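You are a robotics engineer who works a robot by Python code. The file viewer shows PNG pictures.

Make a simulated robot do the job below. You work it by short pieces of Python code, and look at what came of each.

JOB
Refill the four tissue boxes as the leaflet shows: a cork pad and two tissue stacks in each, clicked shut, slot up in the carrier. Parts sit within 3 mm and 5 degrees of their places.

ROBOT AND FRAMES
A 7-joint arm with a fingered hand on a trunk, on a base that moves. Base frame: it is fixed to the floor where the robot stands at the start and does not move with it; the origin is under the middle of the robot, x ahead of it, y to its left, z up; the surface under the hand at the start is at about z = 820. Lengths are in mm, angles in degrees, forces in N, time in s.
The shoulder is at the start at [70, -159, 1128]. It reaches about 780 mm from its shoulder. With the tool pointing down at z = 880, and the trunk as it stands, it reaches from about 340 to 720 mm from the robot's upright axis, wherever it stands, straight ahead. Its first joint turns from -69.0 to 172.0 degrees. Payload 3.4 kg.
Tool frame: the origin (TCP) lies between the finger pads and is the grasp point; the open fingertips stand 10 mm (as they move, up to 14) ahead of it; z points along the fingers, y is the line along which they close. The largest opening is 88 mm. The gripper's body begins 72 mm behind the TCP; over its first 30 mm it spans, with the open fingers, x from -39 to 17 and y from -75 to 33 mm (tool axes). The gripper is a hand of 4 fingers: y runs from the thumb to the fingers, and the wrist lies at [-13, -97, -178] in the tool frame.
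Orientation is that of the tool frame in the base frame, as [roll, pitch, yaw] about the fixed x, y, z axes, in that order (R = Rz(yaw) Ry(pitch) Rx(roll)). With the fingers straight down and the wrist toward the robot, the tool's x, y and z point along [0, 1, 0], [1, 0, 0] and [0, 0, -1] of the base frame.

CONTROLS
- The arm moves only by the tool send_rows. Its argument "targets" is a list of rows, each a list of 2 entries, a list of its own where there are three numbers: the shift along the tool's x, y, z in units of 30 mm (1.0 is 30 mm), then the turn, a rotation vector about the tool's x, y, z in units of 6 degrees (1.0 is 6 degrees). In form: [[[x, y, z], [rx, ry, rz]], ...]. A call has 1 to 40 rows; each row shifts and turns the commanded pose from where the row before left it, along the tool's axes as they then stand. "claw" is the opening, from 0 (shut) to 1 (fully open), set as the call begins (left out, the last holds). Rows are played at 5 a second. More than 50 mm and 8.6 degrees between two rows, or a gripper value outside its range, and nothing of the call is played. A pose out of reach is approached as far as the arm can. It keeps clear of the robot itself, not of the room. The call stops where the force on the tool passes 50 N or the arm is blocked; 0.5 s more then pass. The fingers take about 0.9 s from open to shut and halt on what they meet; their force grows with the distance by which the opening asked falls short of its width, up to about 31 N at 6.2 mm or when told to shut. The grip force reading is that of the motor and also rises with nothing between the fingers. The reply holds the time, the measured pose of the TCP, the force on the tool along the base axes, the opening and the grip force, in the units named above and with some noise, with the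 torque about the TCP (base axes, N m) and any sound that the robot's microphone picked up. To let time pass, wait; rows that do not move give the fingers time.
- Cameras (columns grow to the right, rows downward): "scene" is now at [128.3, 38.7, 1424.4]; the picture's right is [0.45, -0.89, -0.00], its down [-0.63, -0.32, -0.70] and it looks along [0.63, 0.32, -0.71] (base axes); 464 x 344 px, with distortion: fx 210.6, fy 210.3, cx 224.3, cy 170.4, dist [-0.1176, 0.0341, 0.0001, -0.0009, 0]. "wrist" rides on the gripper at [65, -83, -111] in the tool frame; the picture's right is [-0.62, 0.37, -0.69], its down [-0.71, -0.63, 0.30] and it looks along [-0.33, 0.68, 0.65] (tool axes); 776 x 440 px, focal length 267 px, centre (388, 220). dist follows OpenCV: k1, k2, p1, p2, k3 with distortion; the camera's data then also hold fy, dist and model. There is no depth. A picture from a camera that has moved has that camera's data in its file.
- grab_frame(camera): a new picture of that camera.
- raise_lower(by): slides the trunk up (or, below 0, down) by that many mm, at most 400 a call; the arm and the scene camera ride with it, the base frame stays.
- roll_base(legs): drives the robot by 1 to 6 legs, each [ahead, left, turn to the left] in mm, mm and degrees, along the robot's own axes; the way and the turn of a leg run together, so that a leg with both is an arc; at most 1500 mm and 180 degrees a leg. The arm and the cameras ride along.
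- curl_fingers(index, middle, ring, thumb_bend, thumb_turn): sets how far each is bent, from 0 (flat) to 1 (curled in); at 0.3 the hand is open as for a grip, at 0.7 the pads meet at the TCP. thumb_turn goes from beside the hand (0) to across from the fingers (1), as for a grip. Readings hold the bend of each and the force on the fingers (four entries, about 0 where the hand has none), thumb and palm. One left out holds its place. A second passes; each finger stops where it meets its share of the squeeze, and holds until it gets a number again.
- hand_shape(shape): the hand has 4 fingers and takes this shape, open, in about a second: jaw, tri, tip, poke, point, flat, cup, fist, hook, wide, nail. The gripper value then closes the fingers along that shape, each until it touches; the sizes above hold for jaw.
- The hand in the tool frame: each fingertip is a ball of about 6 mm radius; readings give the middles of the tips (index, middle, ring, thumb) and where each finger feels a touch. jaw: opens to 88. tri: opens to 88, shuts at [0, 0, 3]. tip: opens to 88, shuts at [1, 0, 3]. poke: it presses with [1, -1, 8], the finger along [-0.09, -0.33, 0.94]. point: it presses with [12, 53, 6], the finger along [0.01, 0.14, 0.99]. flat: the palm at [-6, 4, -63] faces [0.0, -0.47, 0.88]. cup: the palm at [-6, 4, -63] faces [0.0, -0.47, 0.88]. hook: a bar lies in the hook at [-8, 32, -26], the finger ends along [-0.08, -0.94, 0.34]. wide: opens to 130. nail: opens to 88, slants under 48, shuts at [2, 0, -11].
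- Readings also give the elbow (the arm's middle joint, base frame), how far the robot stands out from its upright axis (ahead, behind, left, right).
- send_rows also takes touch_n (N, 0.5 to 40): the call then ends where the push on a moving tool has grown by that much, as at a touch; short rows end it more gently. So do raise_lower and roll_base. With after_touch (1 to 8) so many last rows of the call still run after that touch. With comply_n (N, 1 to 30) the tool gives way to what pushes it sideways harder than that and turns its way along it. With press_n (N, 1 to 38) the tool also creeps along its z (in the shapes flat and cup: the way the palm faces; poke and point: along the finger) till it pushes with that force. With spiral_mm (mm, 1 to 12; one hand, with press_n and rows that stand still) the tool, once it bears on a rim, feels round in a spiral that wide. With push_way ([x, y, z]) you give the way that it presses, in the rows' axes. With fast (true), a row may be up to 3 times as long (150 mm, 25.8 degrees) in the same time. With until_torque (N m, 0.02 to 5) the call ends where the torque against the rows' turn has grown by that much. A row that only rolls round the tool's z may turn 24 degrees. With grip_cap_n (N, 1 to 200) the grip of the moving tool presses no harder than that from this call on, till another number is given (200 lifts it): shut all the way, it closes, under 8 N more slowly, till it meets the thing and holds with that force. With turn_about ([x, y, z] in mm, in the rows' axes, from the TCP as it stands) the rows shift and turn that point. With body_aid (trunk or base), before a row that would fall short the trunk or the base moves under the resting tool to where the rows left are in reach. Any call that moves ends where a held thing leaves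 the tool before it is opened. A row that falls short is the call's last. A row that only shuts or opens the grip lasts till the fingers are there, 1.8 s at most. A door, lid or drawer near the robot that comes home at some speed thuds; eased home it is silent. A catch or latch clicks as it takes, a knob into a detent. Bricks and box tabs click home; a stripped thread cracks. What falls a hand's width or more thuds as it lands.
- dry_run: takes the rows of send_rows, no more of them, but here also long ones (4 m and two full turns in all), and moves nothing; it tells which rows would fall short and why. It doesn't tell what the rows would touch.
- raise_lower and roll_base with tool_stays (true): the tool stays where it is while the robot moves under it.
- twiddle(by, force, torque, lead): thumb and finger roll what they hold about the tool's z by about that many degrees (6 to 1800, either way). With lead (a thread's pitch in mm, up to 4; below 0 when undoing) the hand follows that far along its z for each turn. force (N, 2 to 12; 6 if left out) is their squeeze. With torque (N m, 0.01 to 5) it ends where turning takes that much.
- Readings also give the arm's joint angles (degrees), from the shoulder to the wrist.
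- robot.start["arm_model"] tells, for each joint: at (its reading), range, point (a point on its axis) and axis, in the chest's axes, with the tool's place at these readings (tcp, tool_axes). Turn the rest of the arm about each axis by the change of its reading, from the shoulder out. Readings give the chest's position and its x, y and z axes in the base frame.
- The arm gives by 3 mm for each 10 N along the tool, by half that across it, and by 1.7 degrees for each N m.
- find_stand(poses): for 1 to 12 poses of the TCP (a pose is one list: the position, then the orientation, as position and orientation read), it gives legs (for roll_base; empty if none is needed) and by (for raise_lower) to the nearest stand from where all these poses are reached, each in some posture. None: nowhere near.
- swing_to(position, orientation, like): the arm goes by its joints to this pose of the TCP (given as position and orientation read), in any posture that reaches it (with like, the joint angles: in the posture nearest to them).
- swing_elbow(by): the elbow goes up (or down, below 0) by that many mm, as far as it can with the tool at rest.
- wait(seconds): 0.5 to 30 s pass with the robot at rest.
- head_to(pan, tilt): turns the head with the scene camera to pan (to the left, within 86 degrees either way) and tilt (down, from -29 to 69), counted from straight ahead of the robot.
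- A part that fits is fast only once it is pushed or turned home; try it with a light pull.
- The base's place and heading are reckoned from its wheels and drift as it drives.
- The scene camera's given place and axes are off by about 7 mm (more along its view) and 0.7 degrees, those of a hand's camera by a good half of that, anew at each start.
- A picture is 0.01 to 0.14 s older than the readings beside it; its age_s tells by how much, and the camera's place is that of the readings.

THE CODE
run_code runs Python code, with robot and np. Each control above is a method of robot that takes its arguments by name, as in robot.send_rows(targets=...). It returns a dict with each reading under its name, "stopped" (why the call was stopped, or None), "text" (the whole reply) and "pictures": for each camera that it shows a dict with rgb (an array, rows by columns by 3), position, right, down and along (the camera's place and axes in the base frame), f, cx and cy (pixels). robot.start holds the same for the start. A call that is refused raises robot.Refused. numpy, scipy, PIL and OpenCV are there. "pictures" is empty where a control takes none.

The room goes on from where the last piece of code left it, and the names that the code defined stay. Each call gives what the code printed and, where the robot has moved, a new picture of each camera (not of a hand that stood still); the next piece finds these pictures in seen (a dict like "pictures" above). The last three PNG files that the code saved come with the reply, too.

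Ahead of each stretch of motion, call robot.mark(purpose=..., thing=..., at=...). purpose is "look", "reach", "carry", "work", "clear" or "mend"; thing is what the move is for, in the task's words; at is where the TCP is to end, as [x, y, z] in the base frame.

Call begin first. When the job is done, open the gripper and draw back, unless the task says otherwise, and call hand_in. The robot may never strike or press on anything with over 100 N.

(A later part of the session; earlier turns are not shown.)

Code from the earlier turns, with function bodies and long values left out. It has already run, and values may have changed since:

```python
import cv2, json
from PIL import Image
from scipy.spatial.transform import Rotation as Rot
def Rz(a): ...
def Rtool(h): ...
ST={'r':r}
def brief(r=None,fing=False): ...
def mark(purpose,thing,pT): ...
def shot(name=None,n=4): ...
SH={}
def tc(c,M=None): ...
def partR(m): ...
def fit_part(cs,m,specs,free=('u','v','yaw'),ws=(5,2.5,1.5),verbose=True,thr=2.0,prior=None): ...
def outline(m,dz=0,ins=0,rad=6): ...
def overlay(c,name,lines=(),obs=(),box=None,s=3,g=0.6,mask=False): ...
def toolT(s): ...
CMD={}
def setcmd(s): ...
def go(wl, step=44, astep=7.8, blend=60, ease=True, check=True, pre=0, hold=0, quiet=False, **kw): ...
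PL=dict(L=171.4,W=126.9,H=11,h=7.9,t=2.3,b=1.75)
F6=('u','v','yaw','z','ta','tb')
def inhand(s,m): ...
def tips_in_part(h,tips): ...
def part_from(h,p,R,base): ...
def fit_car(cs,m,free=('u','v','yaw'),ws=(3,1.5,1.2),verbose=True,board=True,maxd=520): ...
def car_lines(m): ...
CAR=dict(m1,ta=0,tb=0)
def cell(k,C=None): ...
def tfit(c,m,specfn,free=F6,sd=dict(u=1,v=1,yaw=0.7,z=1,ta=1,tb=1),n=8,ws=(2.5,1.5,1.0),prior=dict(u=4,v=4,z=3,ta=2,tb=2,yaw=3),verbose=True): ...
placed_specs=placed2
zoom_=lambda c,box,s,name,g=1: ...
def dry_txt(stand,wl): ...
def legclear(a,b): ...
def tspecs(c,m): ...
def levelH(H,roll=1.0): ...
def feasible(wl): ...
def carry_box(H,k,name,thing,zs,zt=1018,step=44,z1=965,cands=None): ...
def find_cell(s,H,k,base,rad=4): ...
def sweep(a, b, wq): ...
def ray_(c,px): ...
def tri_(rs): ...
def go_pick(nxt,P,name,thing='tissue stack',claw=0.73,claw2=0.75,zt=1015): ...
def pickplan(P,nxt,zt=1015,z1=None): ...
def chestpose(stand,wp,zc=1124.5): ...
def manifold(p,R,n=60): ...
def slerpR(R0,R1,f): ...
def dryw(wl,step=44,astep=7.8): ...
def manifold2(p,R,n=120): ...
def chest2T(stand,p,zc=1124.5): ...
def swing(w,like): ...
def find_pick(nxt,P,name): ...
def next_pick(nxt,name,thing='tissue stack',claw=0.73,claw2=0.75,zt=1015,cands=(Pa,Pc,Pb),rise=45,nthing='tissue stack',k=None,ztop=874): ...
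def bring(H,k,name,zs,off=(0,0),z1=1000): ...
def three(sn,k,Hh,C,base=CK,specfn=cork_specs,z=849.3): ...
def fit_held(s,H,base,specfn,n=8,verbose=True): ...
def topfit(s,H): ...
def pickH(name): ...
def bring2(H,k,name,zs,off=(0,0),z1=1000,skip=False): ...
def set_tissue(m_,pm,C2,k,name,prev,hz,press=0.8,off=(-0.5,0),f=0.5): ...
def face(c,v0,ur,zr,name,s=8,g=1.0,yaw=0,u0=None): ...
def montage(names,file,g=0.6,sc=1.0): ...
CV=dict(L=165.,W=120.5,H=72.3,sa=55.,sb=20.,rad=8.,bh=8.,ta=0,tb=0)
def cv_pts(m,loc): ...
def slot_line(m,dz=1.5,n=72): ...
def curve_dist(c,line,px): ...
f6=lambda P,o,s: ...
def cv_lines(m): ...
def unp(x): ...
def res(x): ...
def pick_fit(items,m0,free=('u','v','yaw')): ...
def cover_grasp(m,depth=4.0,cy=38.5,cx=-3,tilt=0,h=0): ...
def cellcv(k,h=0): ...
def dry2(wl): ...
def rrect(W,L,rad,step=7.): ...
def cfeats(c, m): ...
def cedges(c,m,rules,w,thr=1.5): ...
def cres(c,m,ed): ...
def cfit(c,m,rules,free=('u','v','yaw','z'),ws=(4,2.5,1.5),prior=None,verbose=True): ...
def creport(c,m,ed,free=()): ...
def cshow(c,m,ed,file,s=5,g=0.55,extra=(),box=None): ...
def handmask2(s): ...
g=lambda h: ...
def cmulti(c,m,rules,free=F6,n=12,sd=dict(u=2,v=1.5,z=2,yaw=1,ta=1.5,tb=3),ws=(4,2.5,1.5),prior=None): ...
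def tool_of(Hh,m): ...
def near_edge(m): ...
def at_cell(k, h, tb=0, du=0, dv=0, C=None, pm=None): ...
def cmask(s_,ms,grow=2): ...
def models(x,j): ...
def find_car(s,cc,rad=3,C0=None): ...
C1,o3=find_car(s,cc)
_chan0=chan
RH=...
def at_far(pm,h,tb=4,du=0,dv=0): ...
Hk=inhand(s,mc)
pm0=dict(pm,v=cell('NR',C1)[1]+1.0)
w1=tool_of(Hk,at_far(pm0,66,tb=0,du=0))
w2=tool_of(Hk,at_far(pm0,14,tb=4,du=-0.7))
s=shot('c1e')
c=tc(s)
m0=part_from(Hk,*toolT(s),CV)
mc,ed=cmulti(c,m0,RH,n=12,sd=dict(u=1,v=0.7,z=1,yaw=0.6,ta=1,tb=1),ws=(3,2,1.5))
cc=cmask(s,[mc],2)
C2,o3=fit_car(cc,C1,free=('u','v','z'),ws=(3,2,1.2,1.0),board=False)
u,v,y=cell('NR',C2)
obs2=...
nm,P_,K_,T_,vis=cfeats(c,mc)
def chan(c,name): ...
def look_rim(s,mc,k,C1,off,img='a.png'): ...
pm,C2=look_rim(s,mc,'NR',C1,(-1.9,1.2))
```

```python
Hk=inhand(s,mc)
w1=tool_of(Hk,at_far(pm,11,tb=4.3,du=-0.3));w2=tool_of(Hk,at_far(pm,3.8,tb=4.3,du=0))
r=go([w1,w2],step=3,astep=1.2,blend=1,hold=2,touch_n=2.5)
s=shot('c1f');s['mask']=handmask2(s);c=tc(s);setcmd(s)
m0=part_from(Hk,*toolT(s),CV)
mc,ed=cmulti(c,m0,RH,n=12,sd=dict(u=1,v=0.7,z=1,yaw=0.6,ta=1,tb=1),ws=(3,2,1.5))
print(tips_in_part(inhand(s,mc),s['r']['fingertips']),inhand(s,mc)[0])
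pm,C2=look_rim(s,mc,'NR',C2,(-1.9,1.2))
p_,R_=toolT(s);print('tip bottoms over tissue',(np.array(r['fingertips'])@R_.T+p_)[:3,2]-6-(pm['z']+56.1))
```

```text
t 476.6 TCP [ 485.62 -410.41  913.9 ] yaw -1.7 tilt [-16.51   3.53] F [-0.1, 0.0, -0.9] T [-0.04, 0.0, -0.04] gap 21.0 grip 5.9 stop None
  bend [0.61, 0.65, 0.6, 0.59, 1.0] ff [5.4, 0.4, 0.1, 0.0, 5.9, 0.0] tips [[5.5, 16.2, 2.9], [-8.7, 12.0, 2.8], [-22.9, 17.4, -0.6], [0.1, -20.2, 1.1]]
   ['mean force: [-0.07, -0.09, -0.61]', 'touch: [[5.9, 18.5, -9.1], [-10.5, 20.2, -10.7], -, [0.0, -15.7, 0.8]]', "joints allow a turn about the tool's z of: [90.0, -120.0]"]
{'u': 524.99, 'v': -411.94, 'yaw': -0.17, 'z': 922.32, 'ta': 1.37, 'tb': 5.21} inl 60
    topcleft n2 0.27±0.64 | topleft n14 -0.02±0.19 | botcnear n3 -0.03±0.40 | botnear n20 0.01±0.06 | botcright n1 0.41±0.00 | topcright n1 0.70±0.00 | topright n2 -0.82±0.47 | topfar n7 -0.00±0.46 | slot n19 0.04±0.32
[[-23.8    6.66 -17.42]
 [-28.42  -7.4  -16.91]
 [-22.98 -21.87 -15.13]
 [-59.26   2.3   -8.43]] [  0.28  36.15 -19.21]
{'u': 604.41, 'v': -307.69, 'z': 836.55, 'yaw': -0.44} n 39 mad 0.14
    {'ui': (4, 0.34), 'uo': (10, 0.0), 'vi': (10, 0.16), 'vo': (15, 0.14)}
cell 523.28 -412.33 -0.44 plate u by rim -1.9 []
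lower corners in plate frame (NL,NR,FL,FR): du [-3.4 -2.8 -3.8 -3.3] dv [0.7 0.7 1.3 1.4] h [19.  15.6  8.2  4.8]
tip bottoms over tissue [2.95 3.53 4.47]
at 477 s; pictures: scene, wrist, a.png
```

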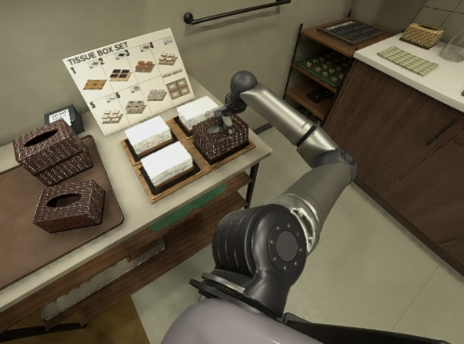

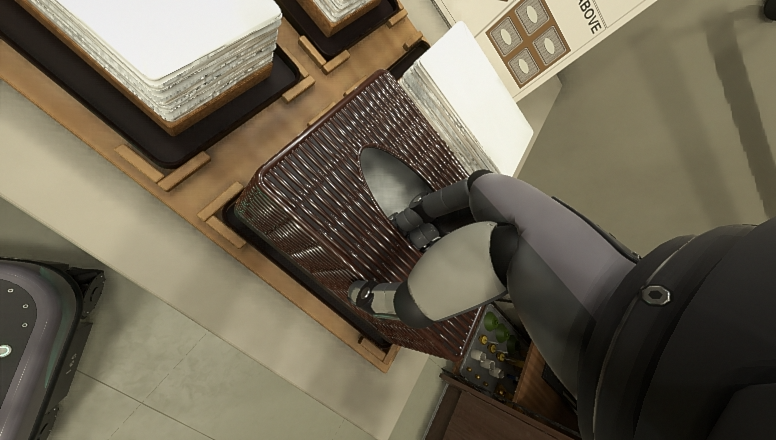

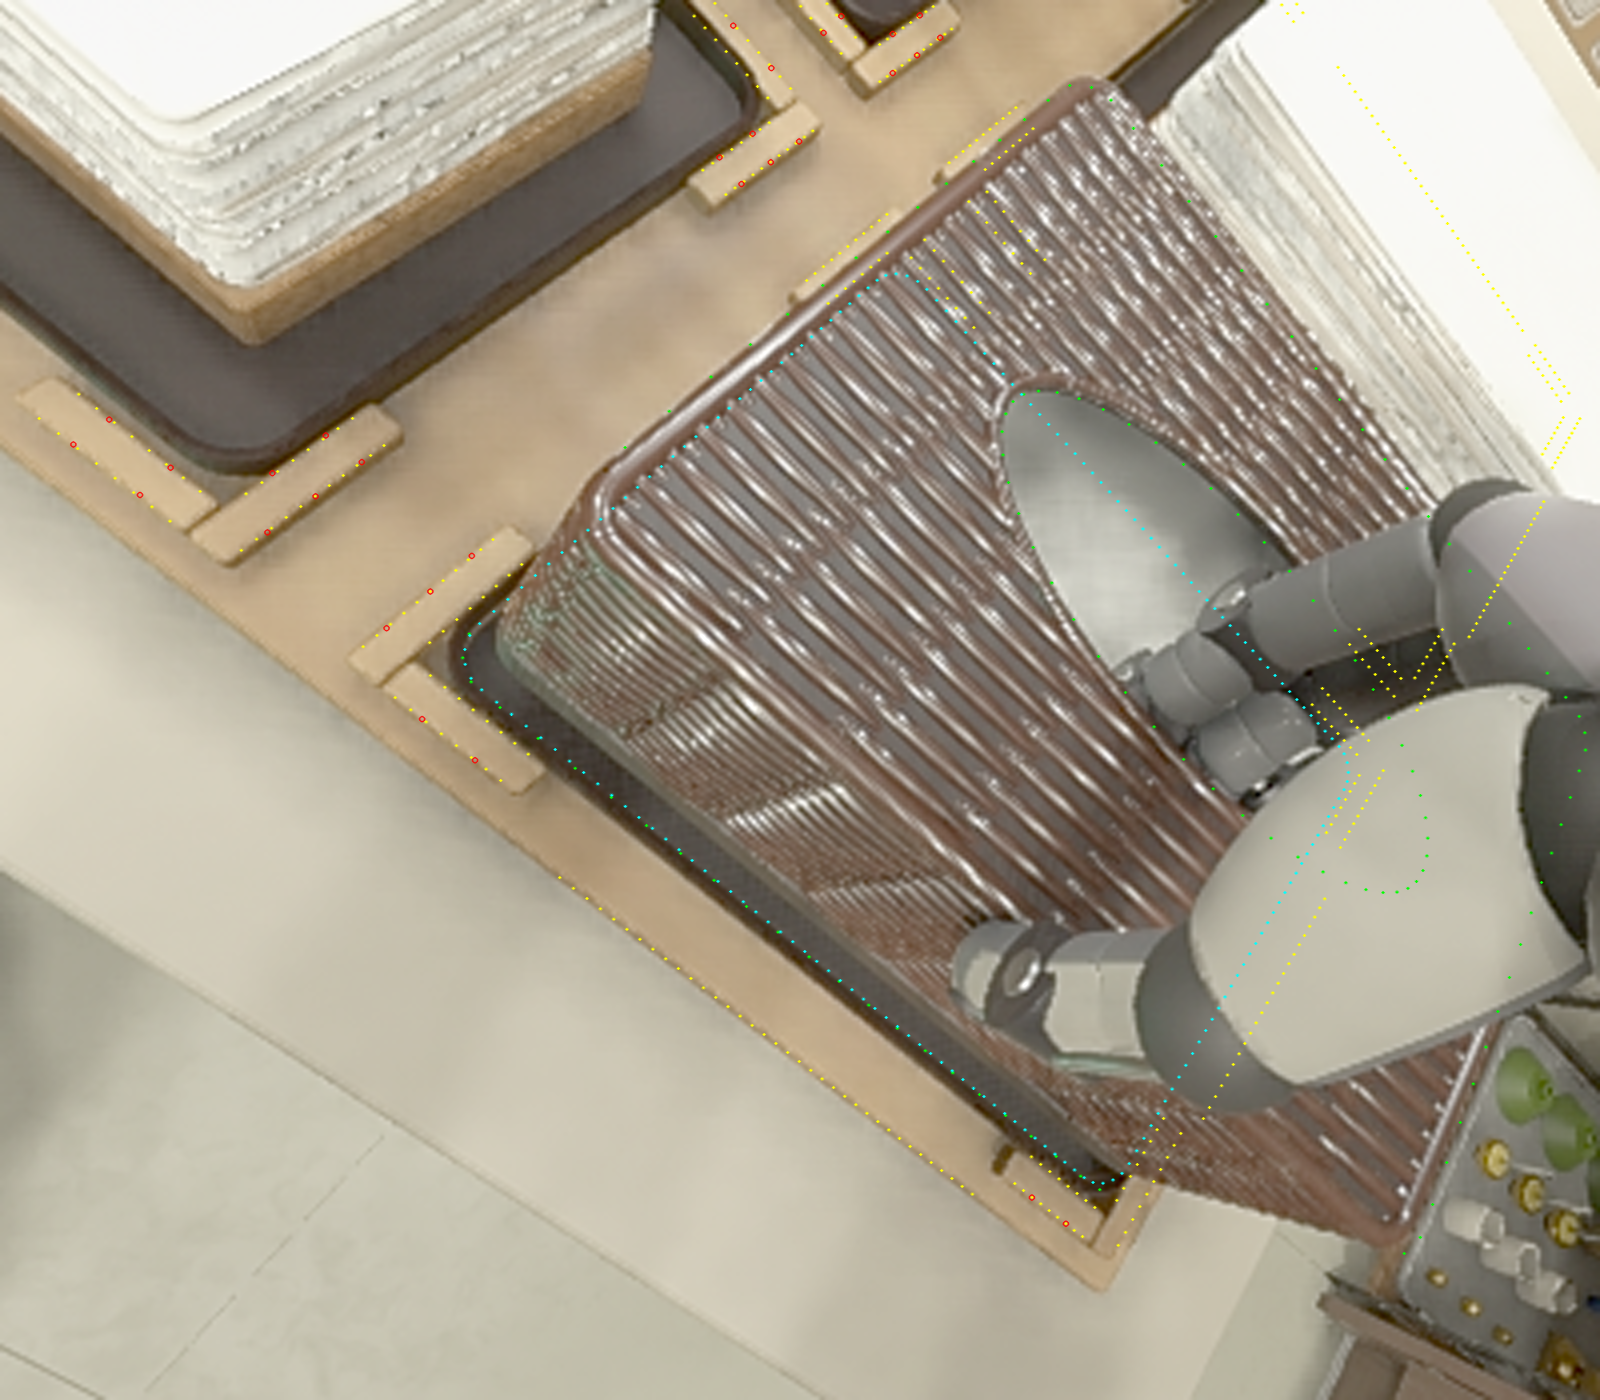

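```python
import inspect
s=SH['c1f']
zoom_((0,0,776,440),s,'a.png') if False else None
from PIL import Image
im=s['rgb'].astype(float)/255
Image.fromarray((255*im**0.6).astype(np.uint8)).resize((1552,880),Image.BICUBIC).save('a.png')
sc=robot.grab_frame(camera='scene')['pictures']['scene']
Image.fromarray(sc['rgb']).resize((1392,1032),Image.BICUBIC).save('b.png')
```

```text
at 477 s; pictures: a.png, b.png
```

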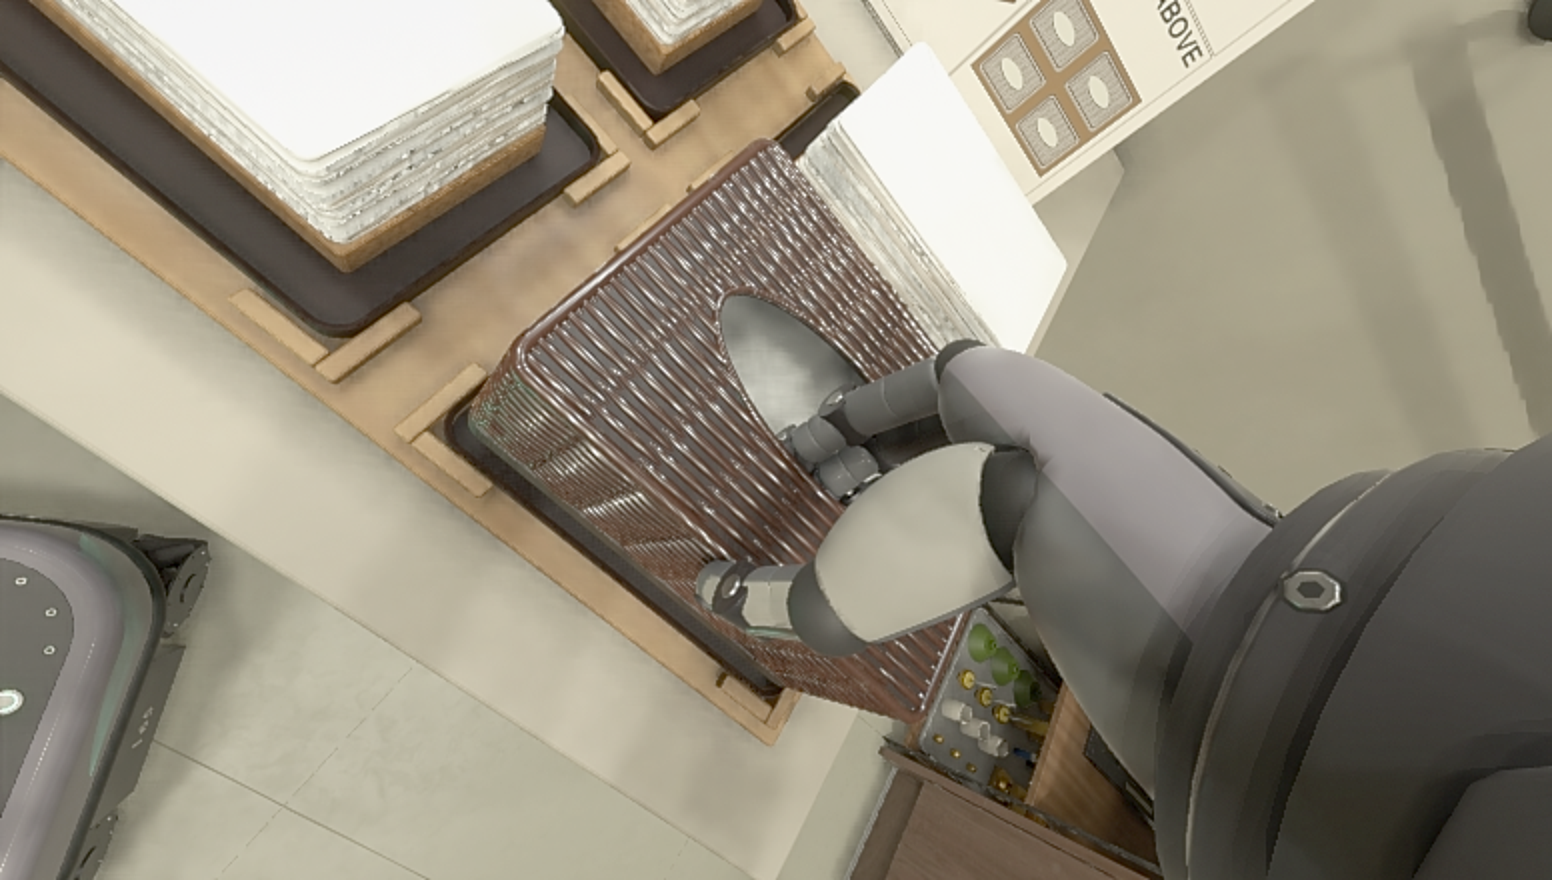

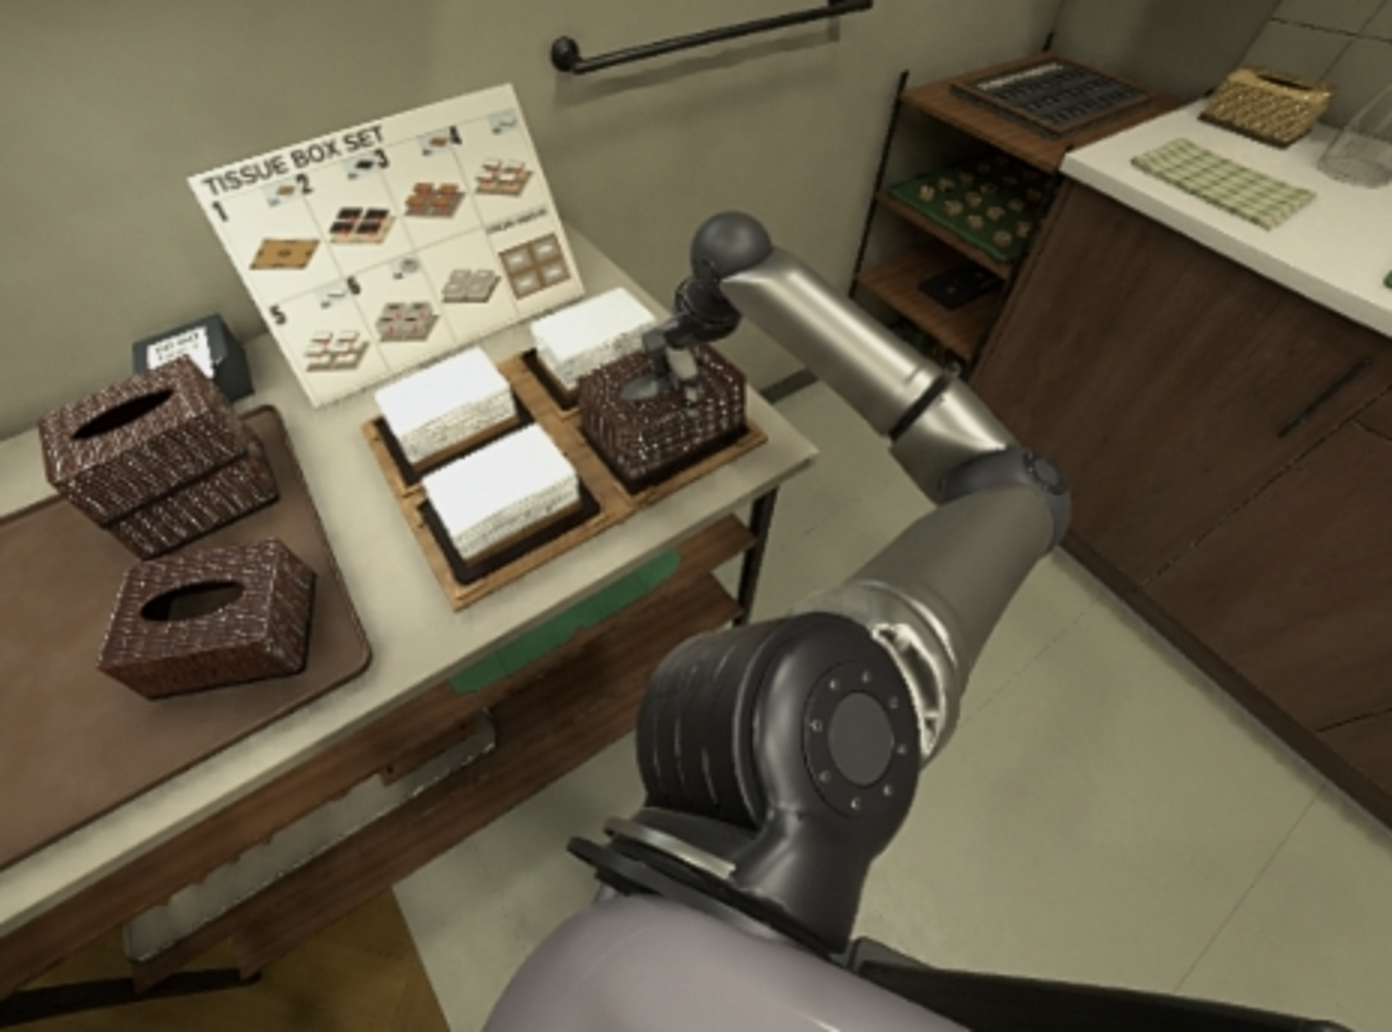

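```python
s=shot('c1g',8);s['mask']=handmask2(s);c=tc(s)
brief(None,True)
zoom_(s,(205,170,415,370),7,'a.png',0.5)
m0=part_from(Hk,*toolT(s),CV);print({k:round(m0[k],2) for k in F6})
RH2=dict(RH,botnear=('G',-1),botcnear=('G',-1))
mc,ed=cmulti(c,dict(m0,tb=2),RH2,n=16)
cshow(c,mc,ed,'b.png',s=5,box=(205,55,505,370),g=0.5)
```

```text
t 476.6 TCP [ 485.62 -410.41  913.9 ] yaw -1.7 tilt [-16.51   3.53] F [-0.1, 0.0, -0.9] T [-0.04, 0.0, -0.04] gap 21.0 grip 5.9 stop None
  bend [0.61, 0.65, 0.6, 0.59, 1.0] ff [5.4, 0.4, 0.1, 0.0, 5.9, 0.0] tips [[5.5, 16.2, 2.9], [-8.7, 12.0, 2.8], [-22.9, 17.4, -0.6], [0.1, -20.2, 1.1]]
   ['mean force: [-0.07, -0.09, -0.61]', 'touch: [[5.9, 18.5, -9.1], [-10.5, 20.2, -10.7], -, [0.0, -15.7, 0.8]]', "joints allow a turn about the tool's z of: [90.0, -120.0]"]
{'u': np.float64(526.89), 'v': np.float64(-411.22), 'yaw': np.float64(-0.51), 'z': np.float64(919.91), 'ta': np.float64(-0.03), 'tb': np.float64(4.46)}
{'u': 524.83, 'v': -411.91, 'yaw': -0.28, 'z': 923.32, 'ta': 0.23, 'tb': 5.15} inl 58
    topcleft n1 0.24±0.00 | topleft n14 0.07±0.28 | botcnear n2 -0.60±0.00 | botnear n19 0.05±0.13 | botcright n1 -0.09±0.00 | topright n1 2.40±0.00 | topfar n7 -0.06±0.06 | slot n19 0.03±0.23
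at 477 s; pictures: a.png, b.png
```

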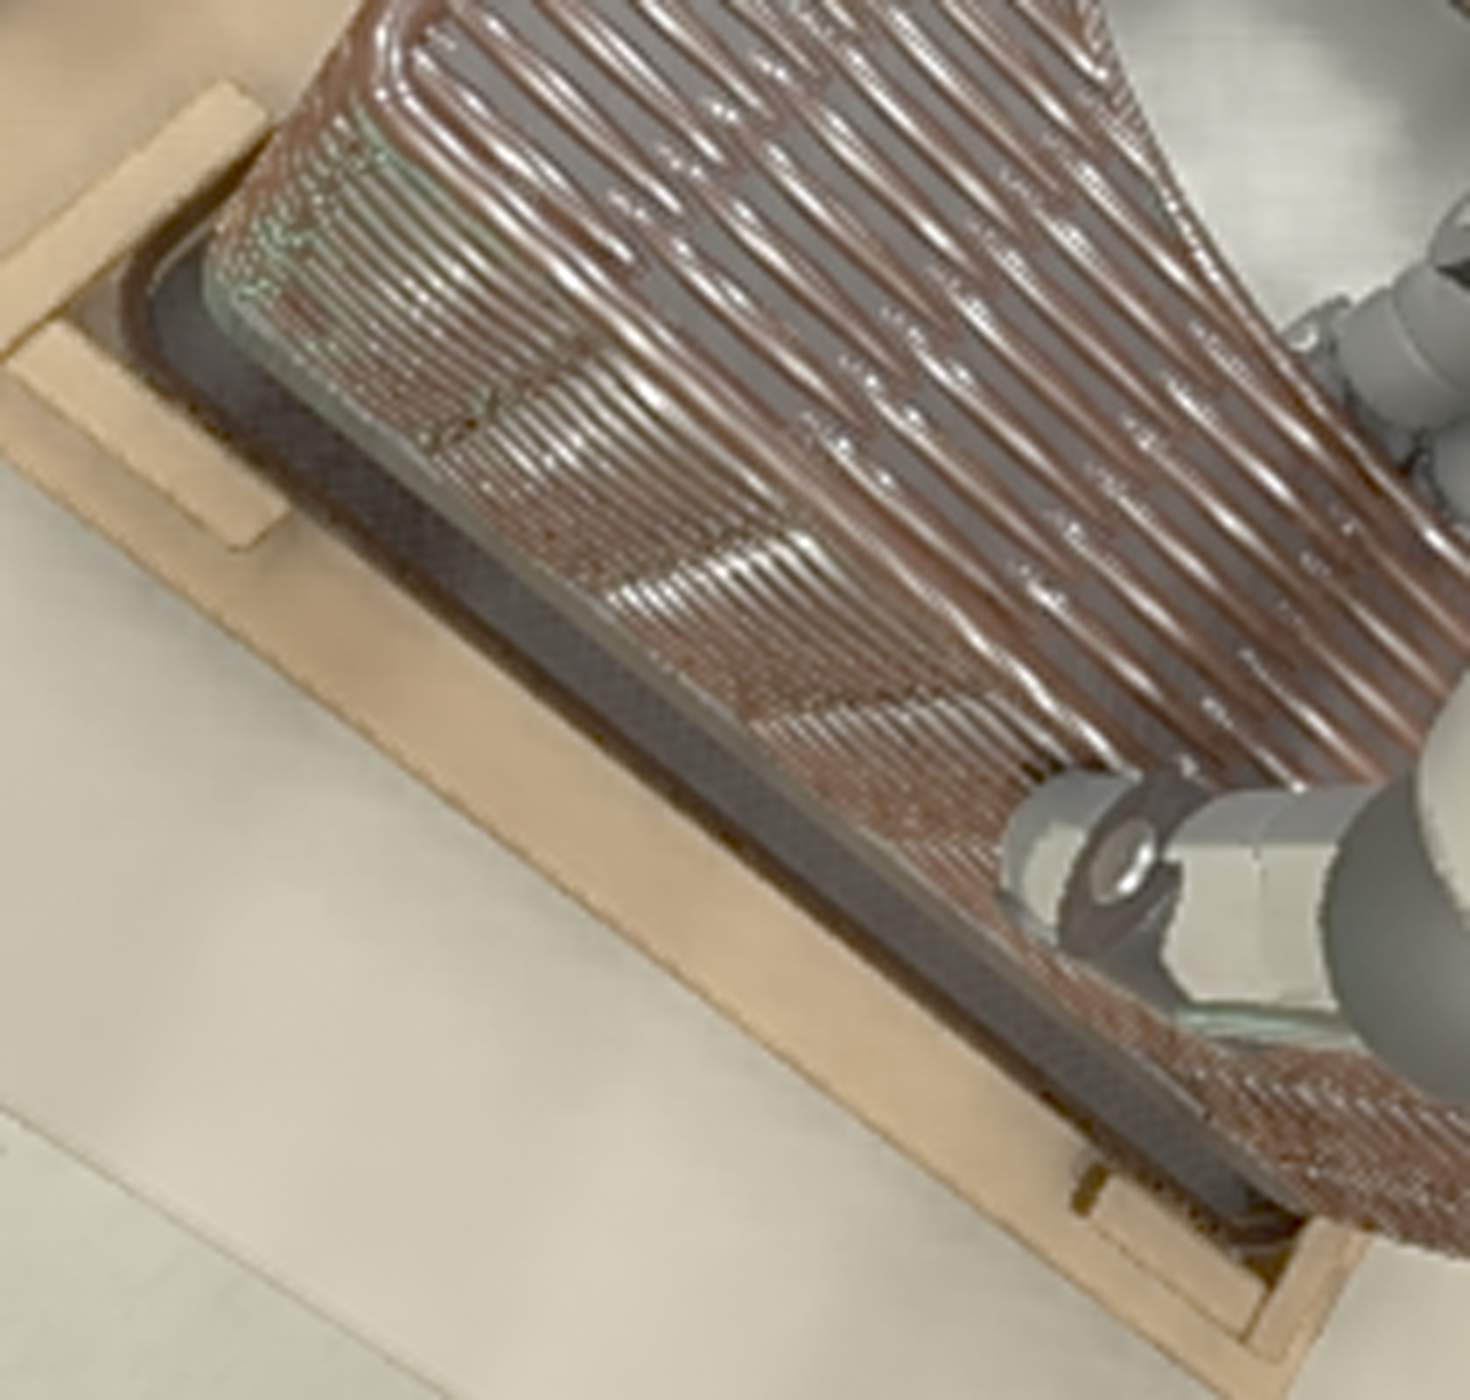

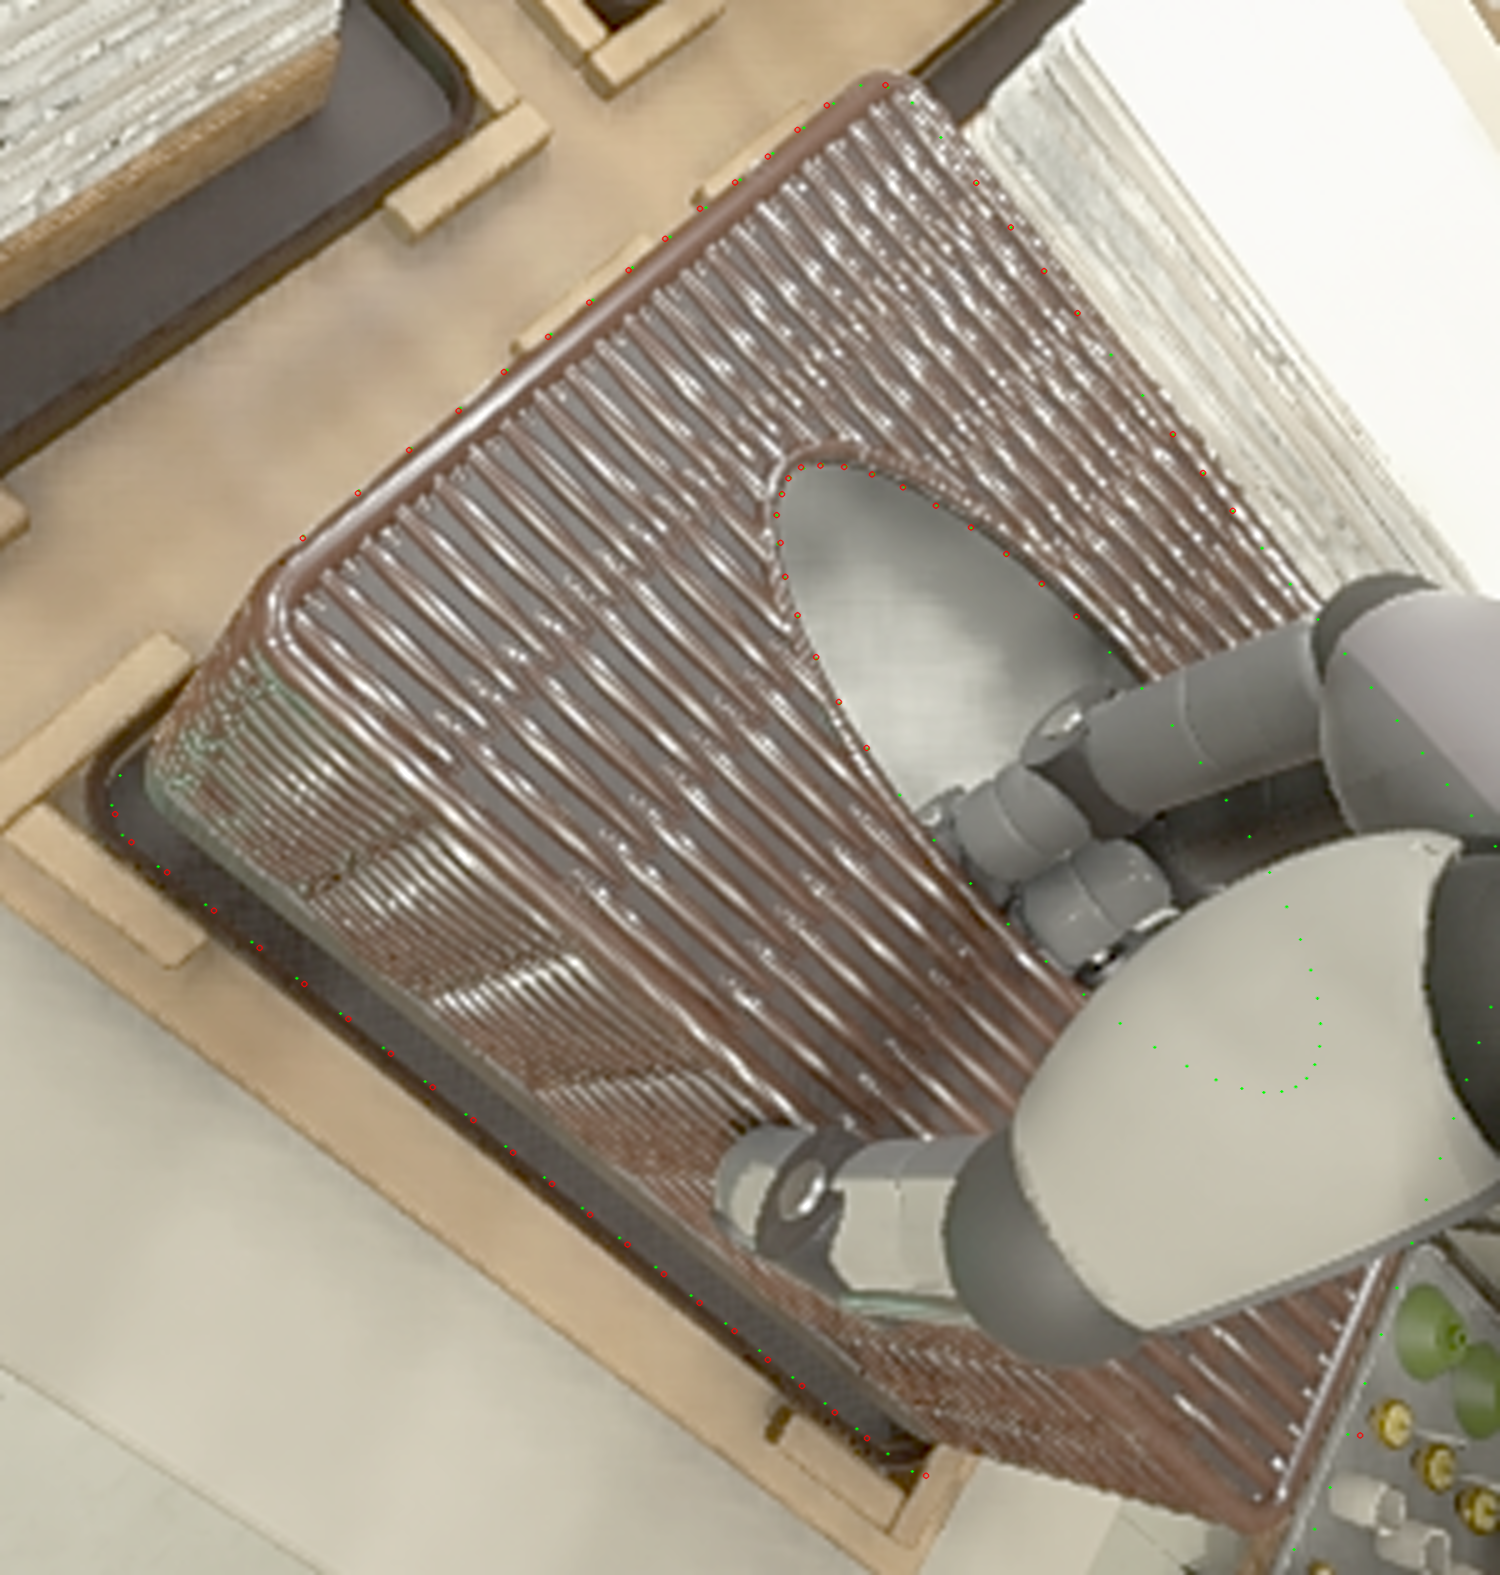

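```python
pk=np.array([(225,335),(400,475),(600,635),(800,805),(1000,975),(1200,1135),(1280,1205),(203,280)])/7+[205-0.43,170-0.43]
res=[]
for tb in (-3,-1,0,1,2,3):
    m1=dict(m0,tb=tb)
    mt,edt=cfit(c,m1,{k:v for k,v in RH.items() if k[:3]!='bot'},free=('u','v','z','yaw','ta'),verbose=False)
    r_,nm=cres(c,mt,edt)
    d=curve_dist(c,cv_lines(mt)[1],pk)
    print(tb,{k:round(mt[k],2) for k in F6},'q %.1f'%np.exp(-0.5*(r_/0.6)**2).sum(),np.round(d,1))
```

```text
-3 {'u': 521.3, 'v': -412.3, 'yaw': -1.13, 'z': 923.72, 'ta': 2.55, 'tb': -3} q 30.4 [-3.7 -2.6 -1.3 -1.1 -0.9  0.3 -5.9 -0.4]
-1 {'u': 525.38, 'v': -411.12, 'yaw': -0.91, 'z': 920.11, 'ta': -0.93, 'tb': -1} q 37.8 [-4.5 -3.3 -2.4 -2.6 -2.8 -1.9 -3.7 -4.3]
0 {'u': 525.19, 'v': -411.4, 'yaw': -0.77, 'z': 920.55, 'ta': -0.03, 'tb': 0} q 40.3 [-2.1 -1.3 -0.5 -0.8 -1.1 -0.3 -2.6 -1.5]
1 {'u': 524.23, 'v': -411.85, 'yaw': -0.61, 'z': 921.43, 'ta': 1.7, 'tb': 1} q 35.8 [ 1.   1.6  2.4  2.   1.6  2.4 -2.1  3.3]
2 {'u': 523.94, 'v': -411.93, 'yaw': -0.51, 'z': 923.25, 'ta': 0.66, 'tb': 2} q 37.3 [3.5 3.9 4.4 3.7 3.1 3.6 2.3 3.2]
3 {'u': 524.73, 'v': -412.01, 'yaw': -0.35, 'z': 923.18, 'ta': 1.19, 'tb': 3} q 35.5 [4.2 4.6 5.  4.3 3.6 4.  2.5 4.5]
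at 477 s; pictures: none, as the robot has not moved
```

```python
m1=dict(m0,u=525,v=-411.5,yaw=-0.7,z=920.8,ta=0,tb=0.3)
mc,ed=cmulti(c,m1,RH2,n=10,sd=dict(u=0.7,v=0.7,z=1,yaw=0.3,ta=0.5,tb=0.3),ws=(2,1.5,1.2))
cshow(c,mc,ed,'b.png',s=5,box=(205,55,505,370),g=0.5)
pm,C2=look_rim(s,mc,0,C2,(-1.9,1.2)) if False else (pm,C2)
loc=(near_edge(mc)-[pm['u'],pm['v'],pm['z']-7.9])@Rz(pm['yaw'])
print('du',(loc[:,0]-np.array([-1,-1,1,1])*CV['Wb']/2).round(1),'dv',(loc[:,1]-np.array([1,-1,1,-1])*(CV['Lb']/2-9)).round(1),'h',loc[:,2].round(1))
H=inhand(s,mc);print(H[0],Rot.from_matrix(H[1]@Rtool(0)).as_rotvec(degrees=True));print(tips_in_part(H,ST['r']['fingertips']))
p,R=toolT(s);print('tips',np.array(ST['r']['fingertips'])@R.T+p)
print(pm)
```

```text
{'u': 524.63, 'v': -411.52, 'yaw': -0.6, 'z': 921.61, 'ta': -0.02, 'tb': 0.5} inl 53
    topcleft n2 -0.25±0.07 | topleft n14 -0.04±0.14 | botcnear n2 0.10±0.03 | botnear n12 -0.00±0.09 | topcright n1 -0.90±0.00 | topfar n9 0.09±0.11 | slot n16 -0.05±0.32
du [2.8 2.4 2.8 2.4] dv [-0.2 -0.2 -0.6 -0.6] h [11.3 11.4 10.3 10.4]
[  0.64  36.01 -18.4 ] [-16.44  -3.26  -1.46]
[[-24.85   6.45 -14.52]
 [-29.32  -7.65 -13.98]
 [-23.65 -22.12 -13.  ]
 [-59.42   1.58  -2.76]]
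tips [[ 499.73 -404.81  907.3 ]
 [ 495.12 -418.87  907.89]
 [ 500.64 -433.39  908.82]
 [ 465.21 -409.32  919.37]]
{'L': 171.4, 'W': 126.9, 'H': 11, 'h': 7.9, 't': 2.3, 'b': 1.75, 'Hv': 9.2, 'u': np.float64(521.3840715523636), 'v': np.float64(-411.134536561193), 'z': 842.2536450393003, 'yaw': -0.4405533713124647, 'ta': 0, 'tb': 0}
at 477 s; pictures: b.png
```

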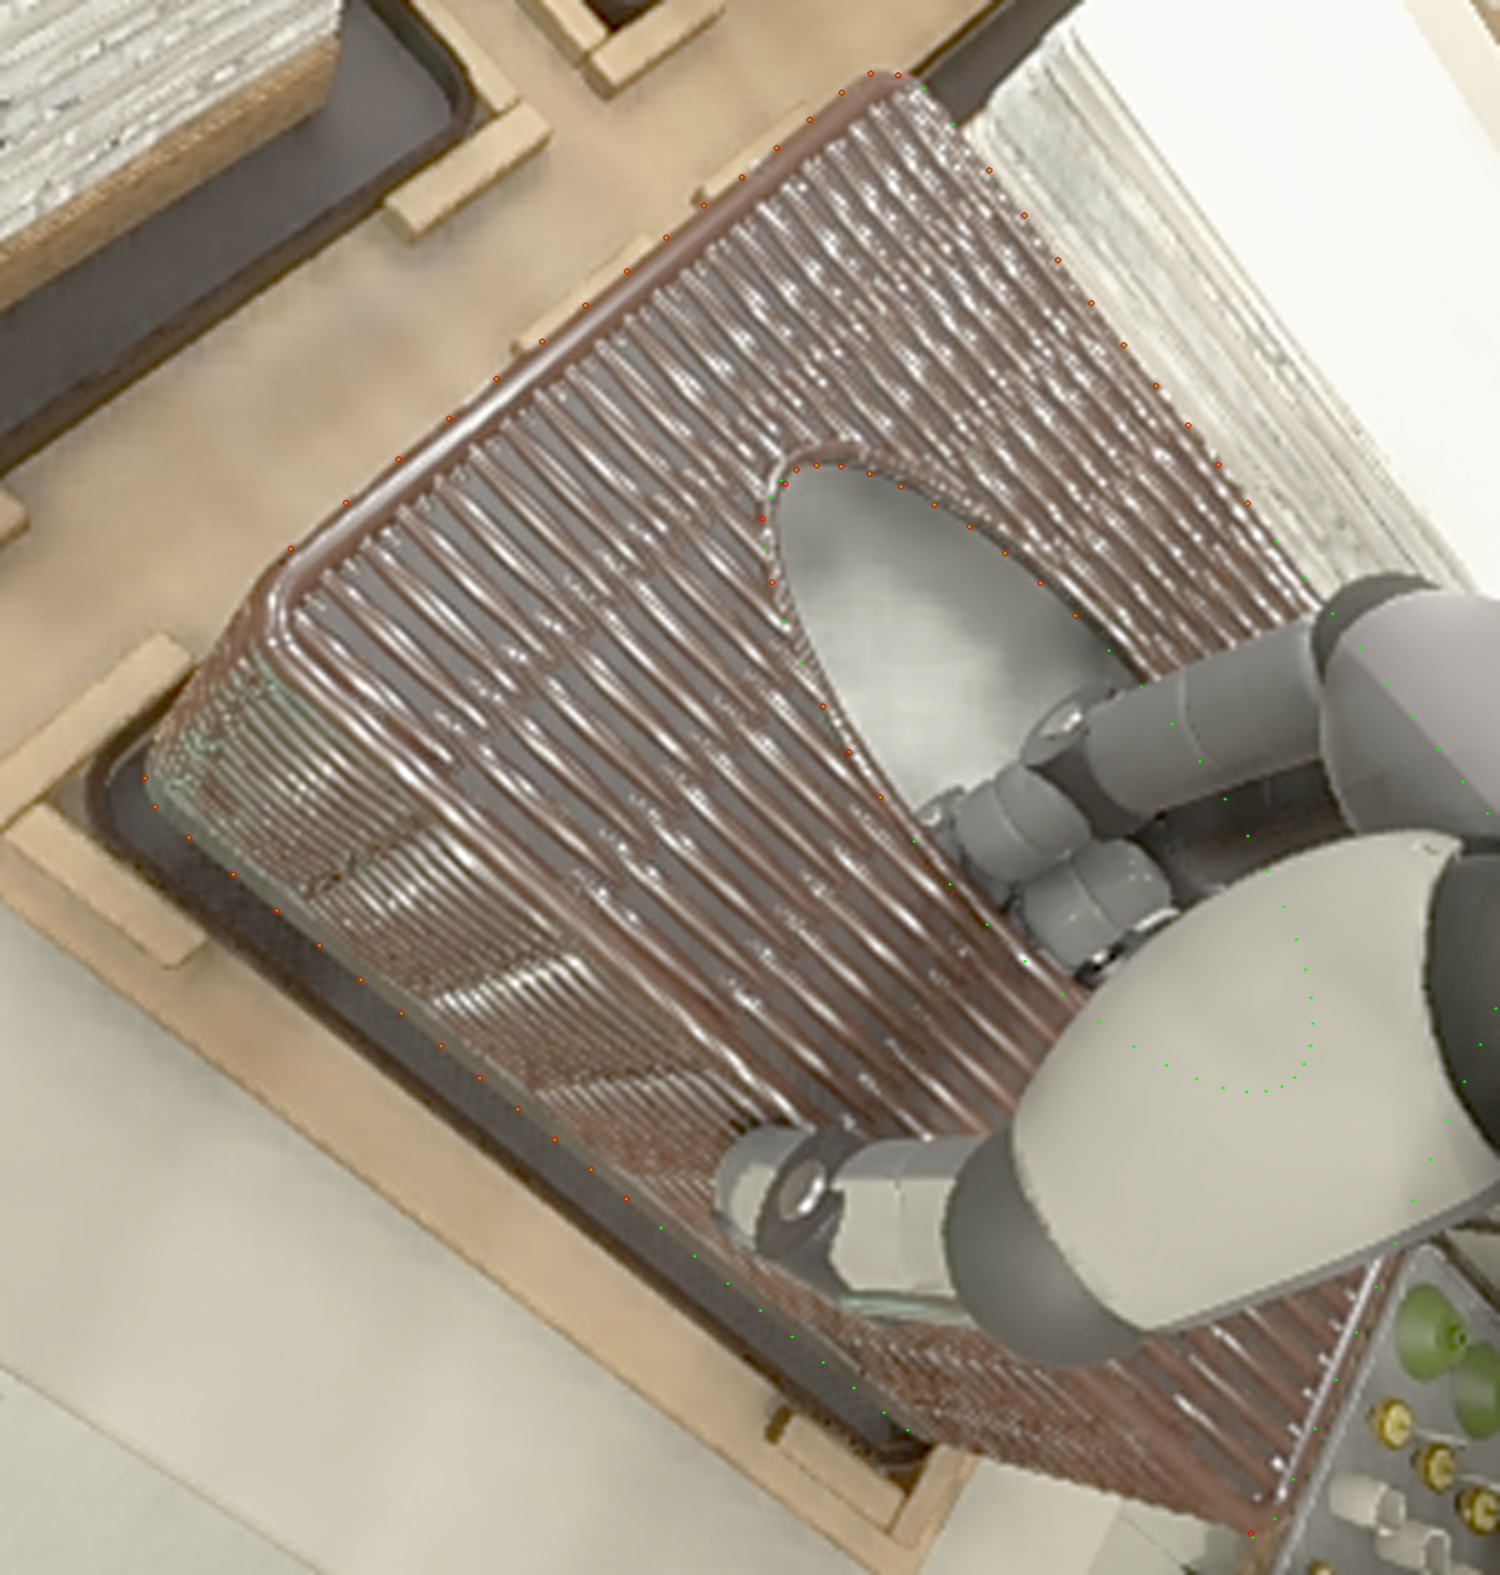

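```python
setcmd(s)
tg=(CMD['p']+[-4.6,0.9,-1.0],CMD['R'])
mark('carry','cover 1 into the rim of its base plate',tg[0])
r=go([tg],step=2.5,hold=3,ease=False)
s=shot('c1h',6);s['mask']=handmask2(s);c=tc(s)
def rel(mc,pm):
    loc=(near_edge(mc)-[pm['u'],pm['v'],pm['z']-7.9])@Rz(pm['yaw'])
    print('du',(loc[:,0]-np.array([-1,-1,1,1])*CV['Wb']/2).round(1),'dv',(loc[:,1]-np.array([1,-1,1,-1])*(CV['Lb']/2-9)).round(1),'h',loc[:,2].round(1))
m1=part_from(H,*toolT(s),CV)
mc,ed=cmulti(c,m1,RH2,n=12,sd=dict(u=0.7,v=0.7,z=1,yaw=0.3,ta=0.5,tb=1),ws=(2,1.5,1.2))
cshow(c,mc,ed,'b.png',s=5,box=(205,55,505,370),g=0.5);rel(mc,pm)
zoom_(s,(205,170,415,370),7,'a.png',0.5)
```

```text
t 477.7 TCP [ 481.41 -411.    913.2 ] yaw -1.7 tilt [-16.41   3.62] F [0.4, 0.5, 1.0] T [0.02, -0.03, -0.01] gap 20.9 grip 6.4 stop None
  bend [0.61, 0.65, 0.6, 0.6, 1.0] ff [7.6, 0.3, 0.1, 0.0, 6.0, 0.0] tips [[5.5, 16.2, 2.9], [-8.7, 12.0, 2.8], [-22.9, 17.4, -0.6], [0.1, -20.2, 1.1]]
   ['mean force: [0.29, 0.38, 1.21]', 'touch: [[6.0, 19.1, -9.2], [-10.0, 20.4, -9.2], -, [-0.2, -15.5, 1.1]]', "joints allow a turn about the tool's z of: [90.0, -120.0]"]
{'u': 520.08, 'v': -412.07, 'yaw': -0.21, 'z': 920.49, 'ta': 0.73, 'tb': 0.84} inl 55
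    topcleft n2 -0.12±0.13 | topleft n14 -0.01±0.09 | botcnear n2 -0.05±0.02 | botnear n13 0.02±0.06 | topcright n1 -0.13±0.00 | topfar n9 0.02±0.06 | slot n17 -0.01±0.39
du [-2.7 -2.1 -2.7 -2.1] dv [-0.2 -0.2  0.3  0.3] h [11.5  9.7  9.8  8. ]
at 478 s; pictures: scene, wrist, b.png, a.png
```

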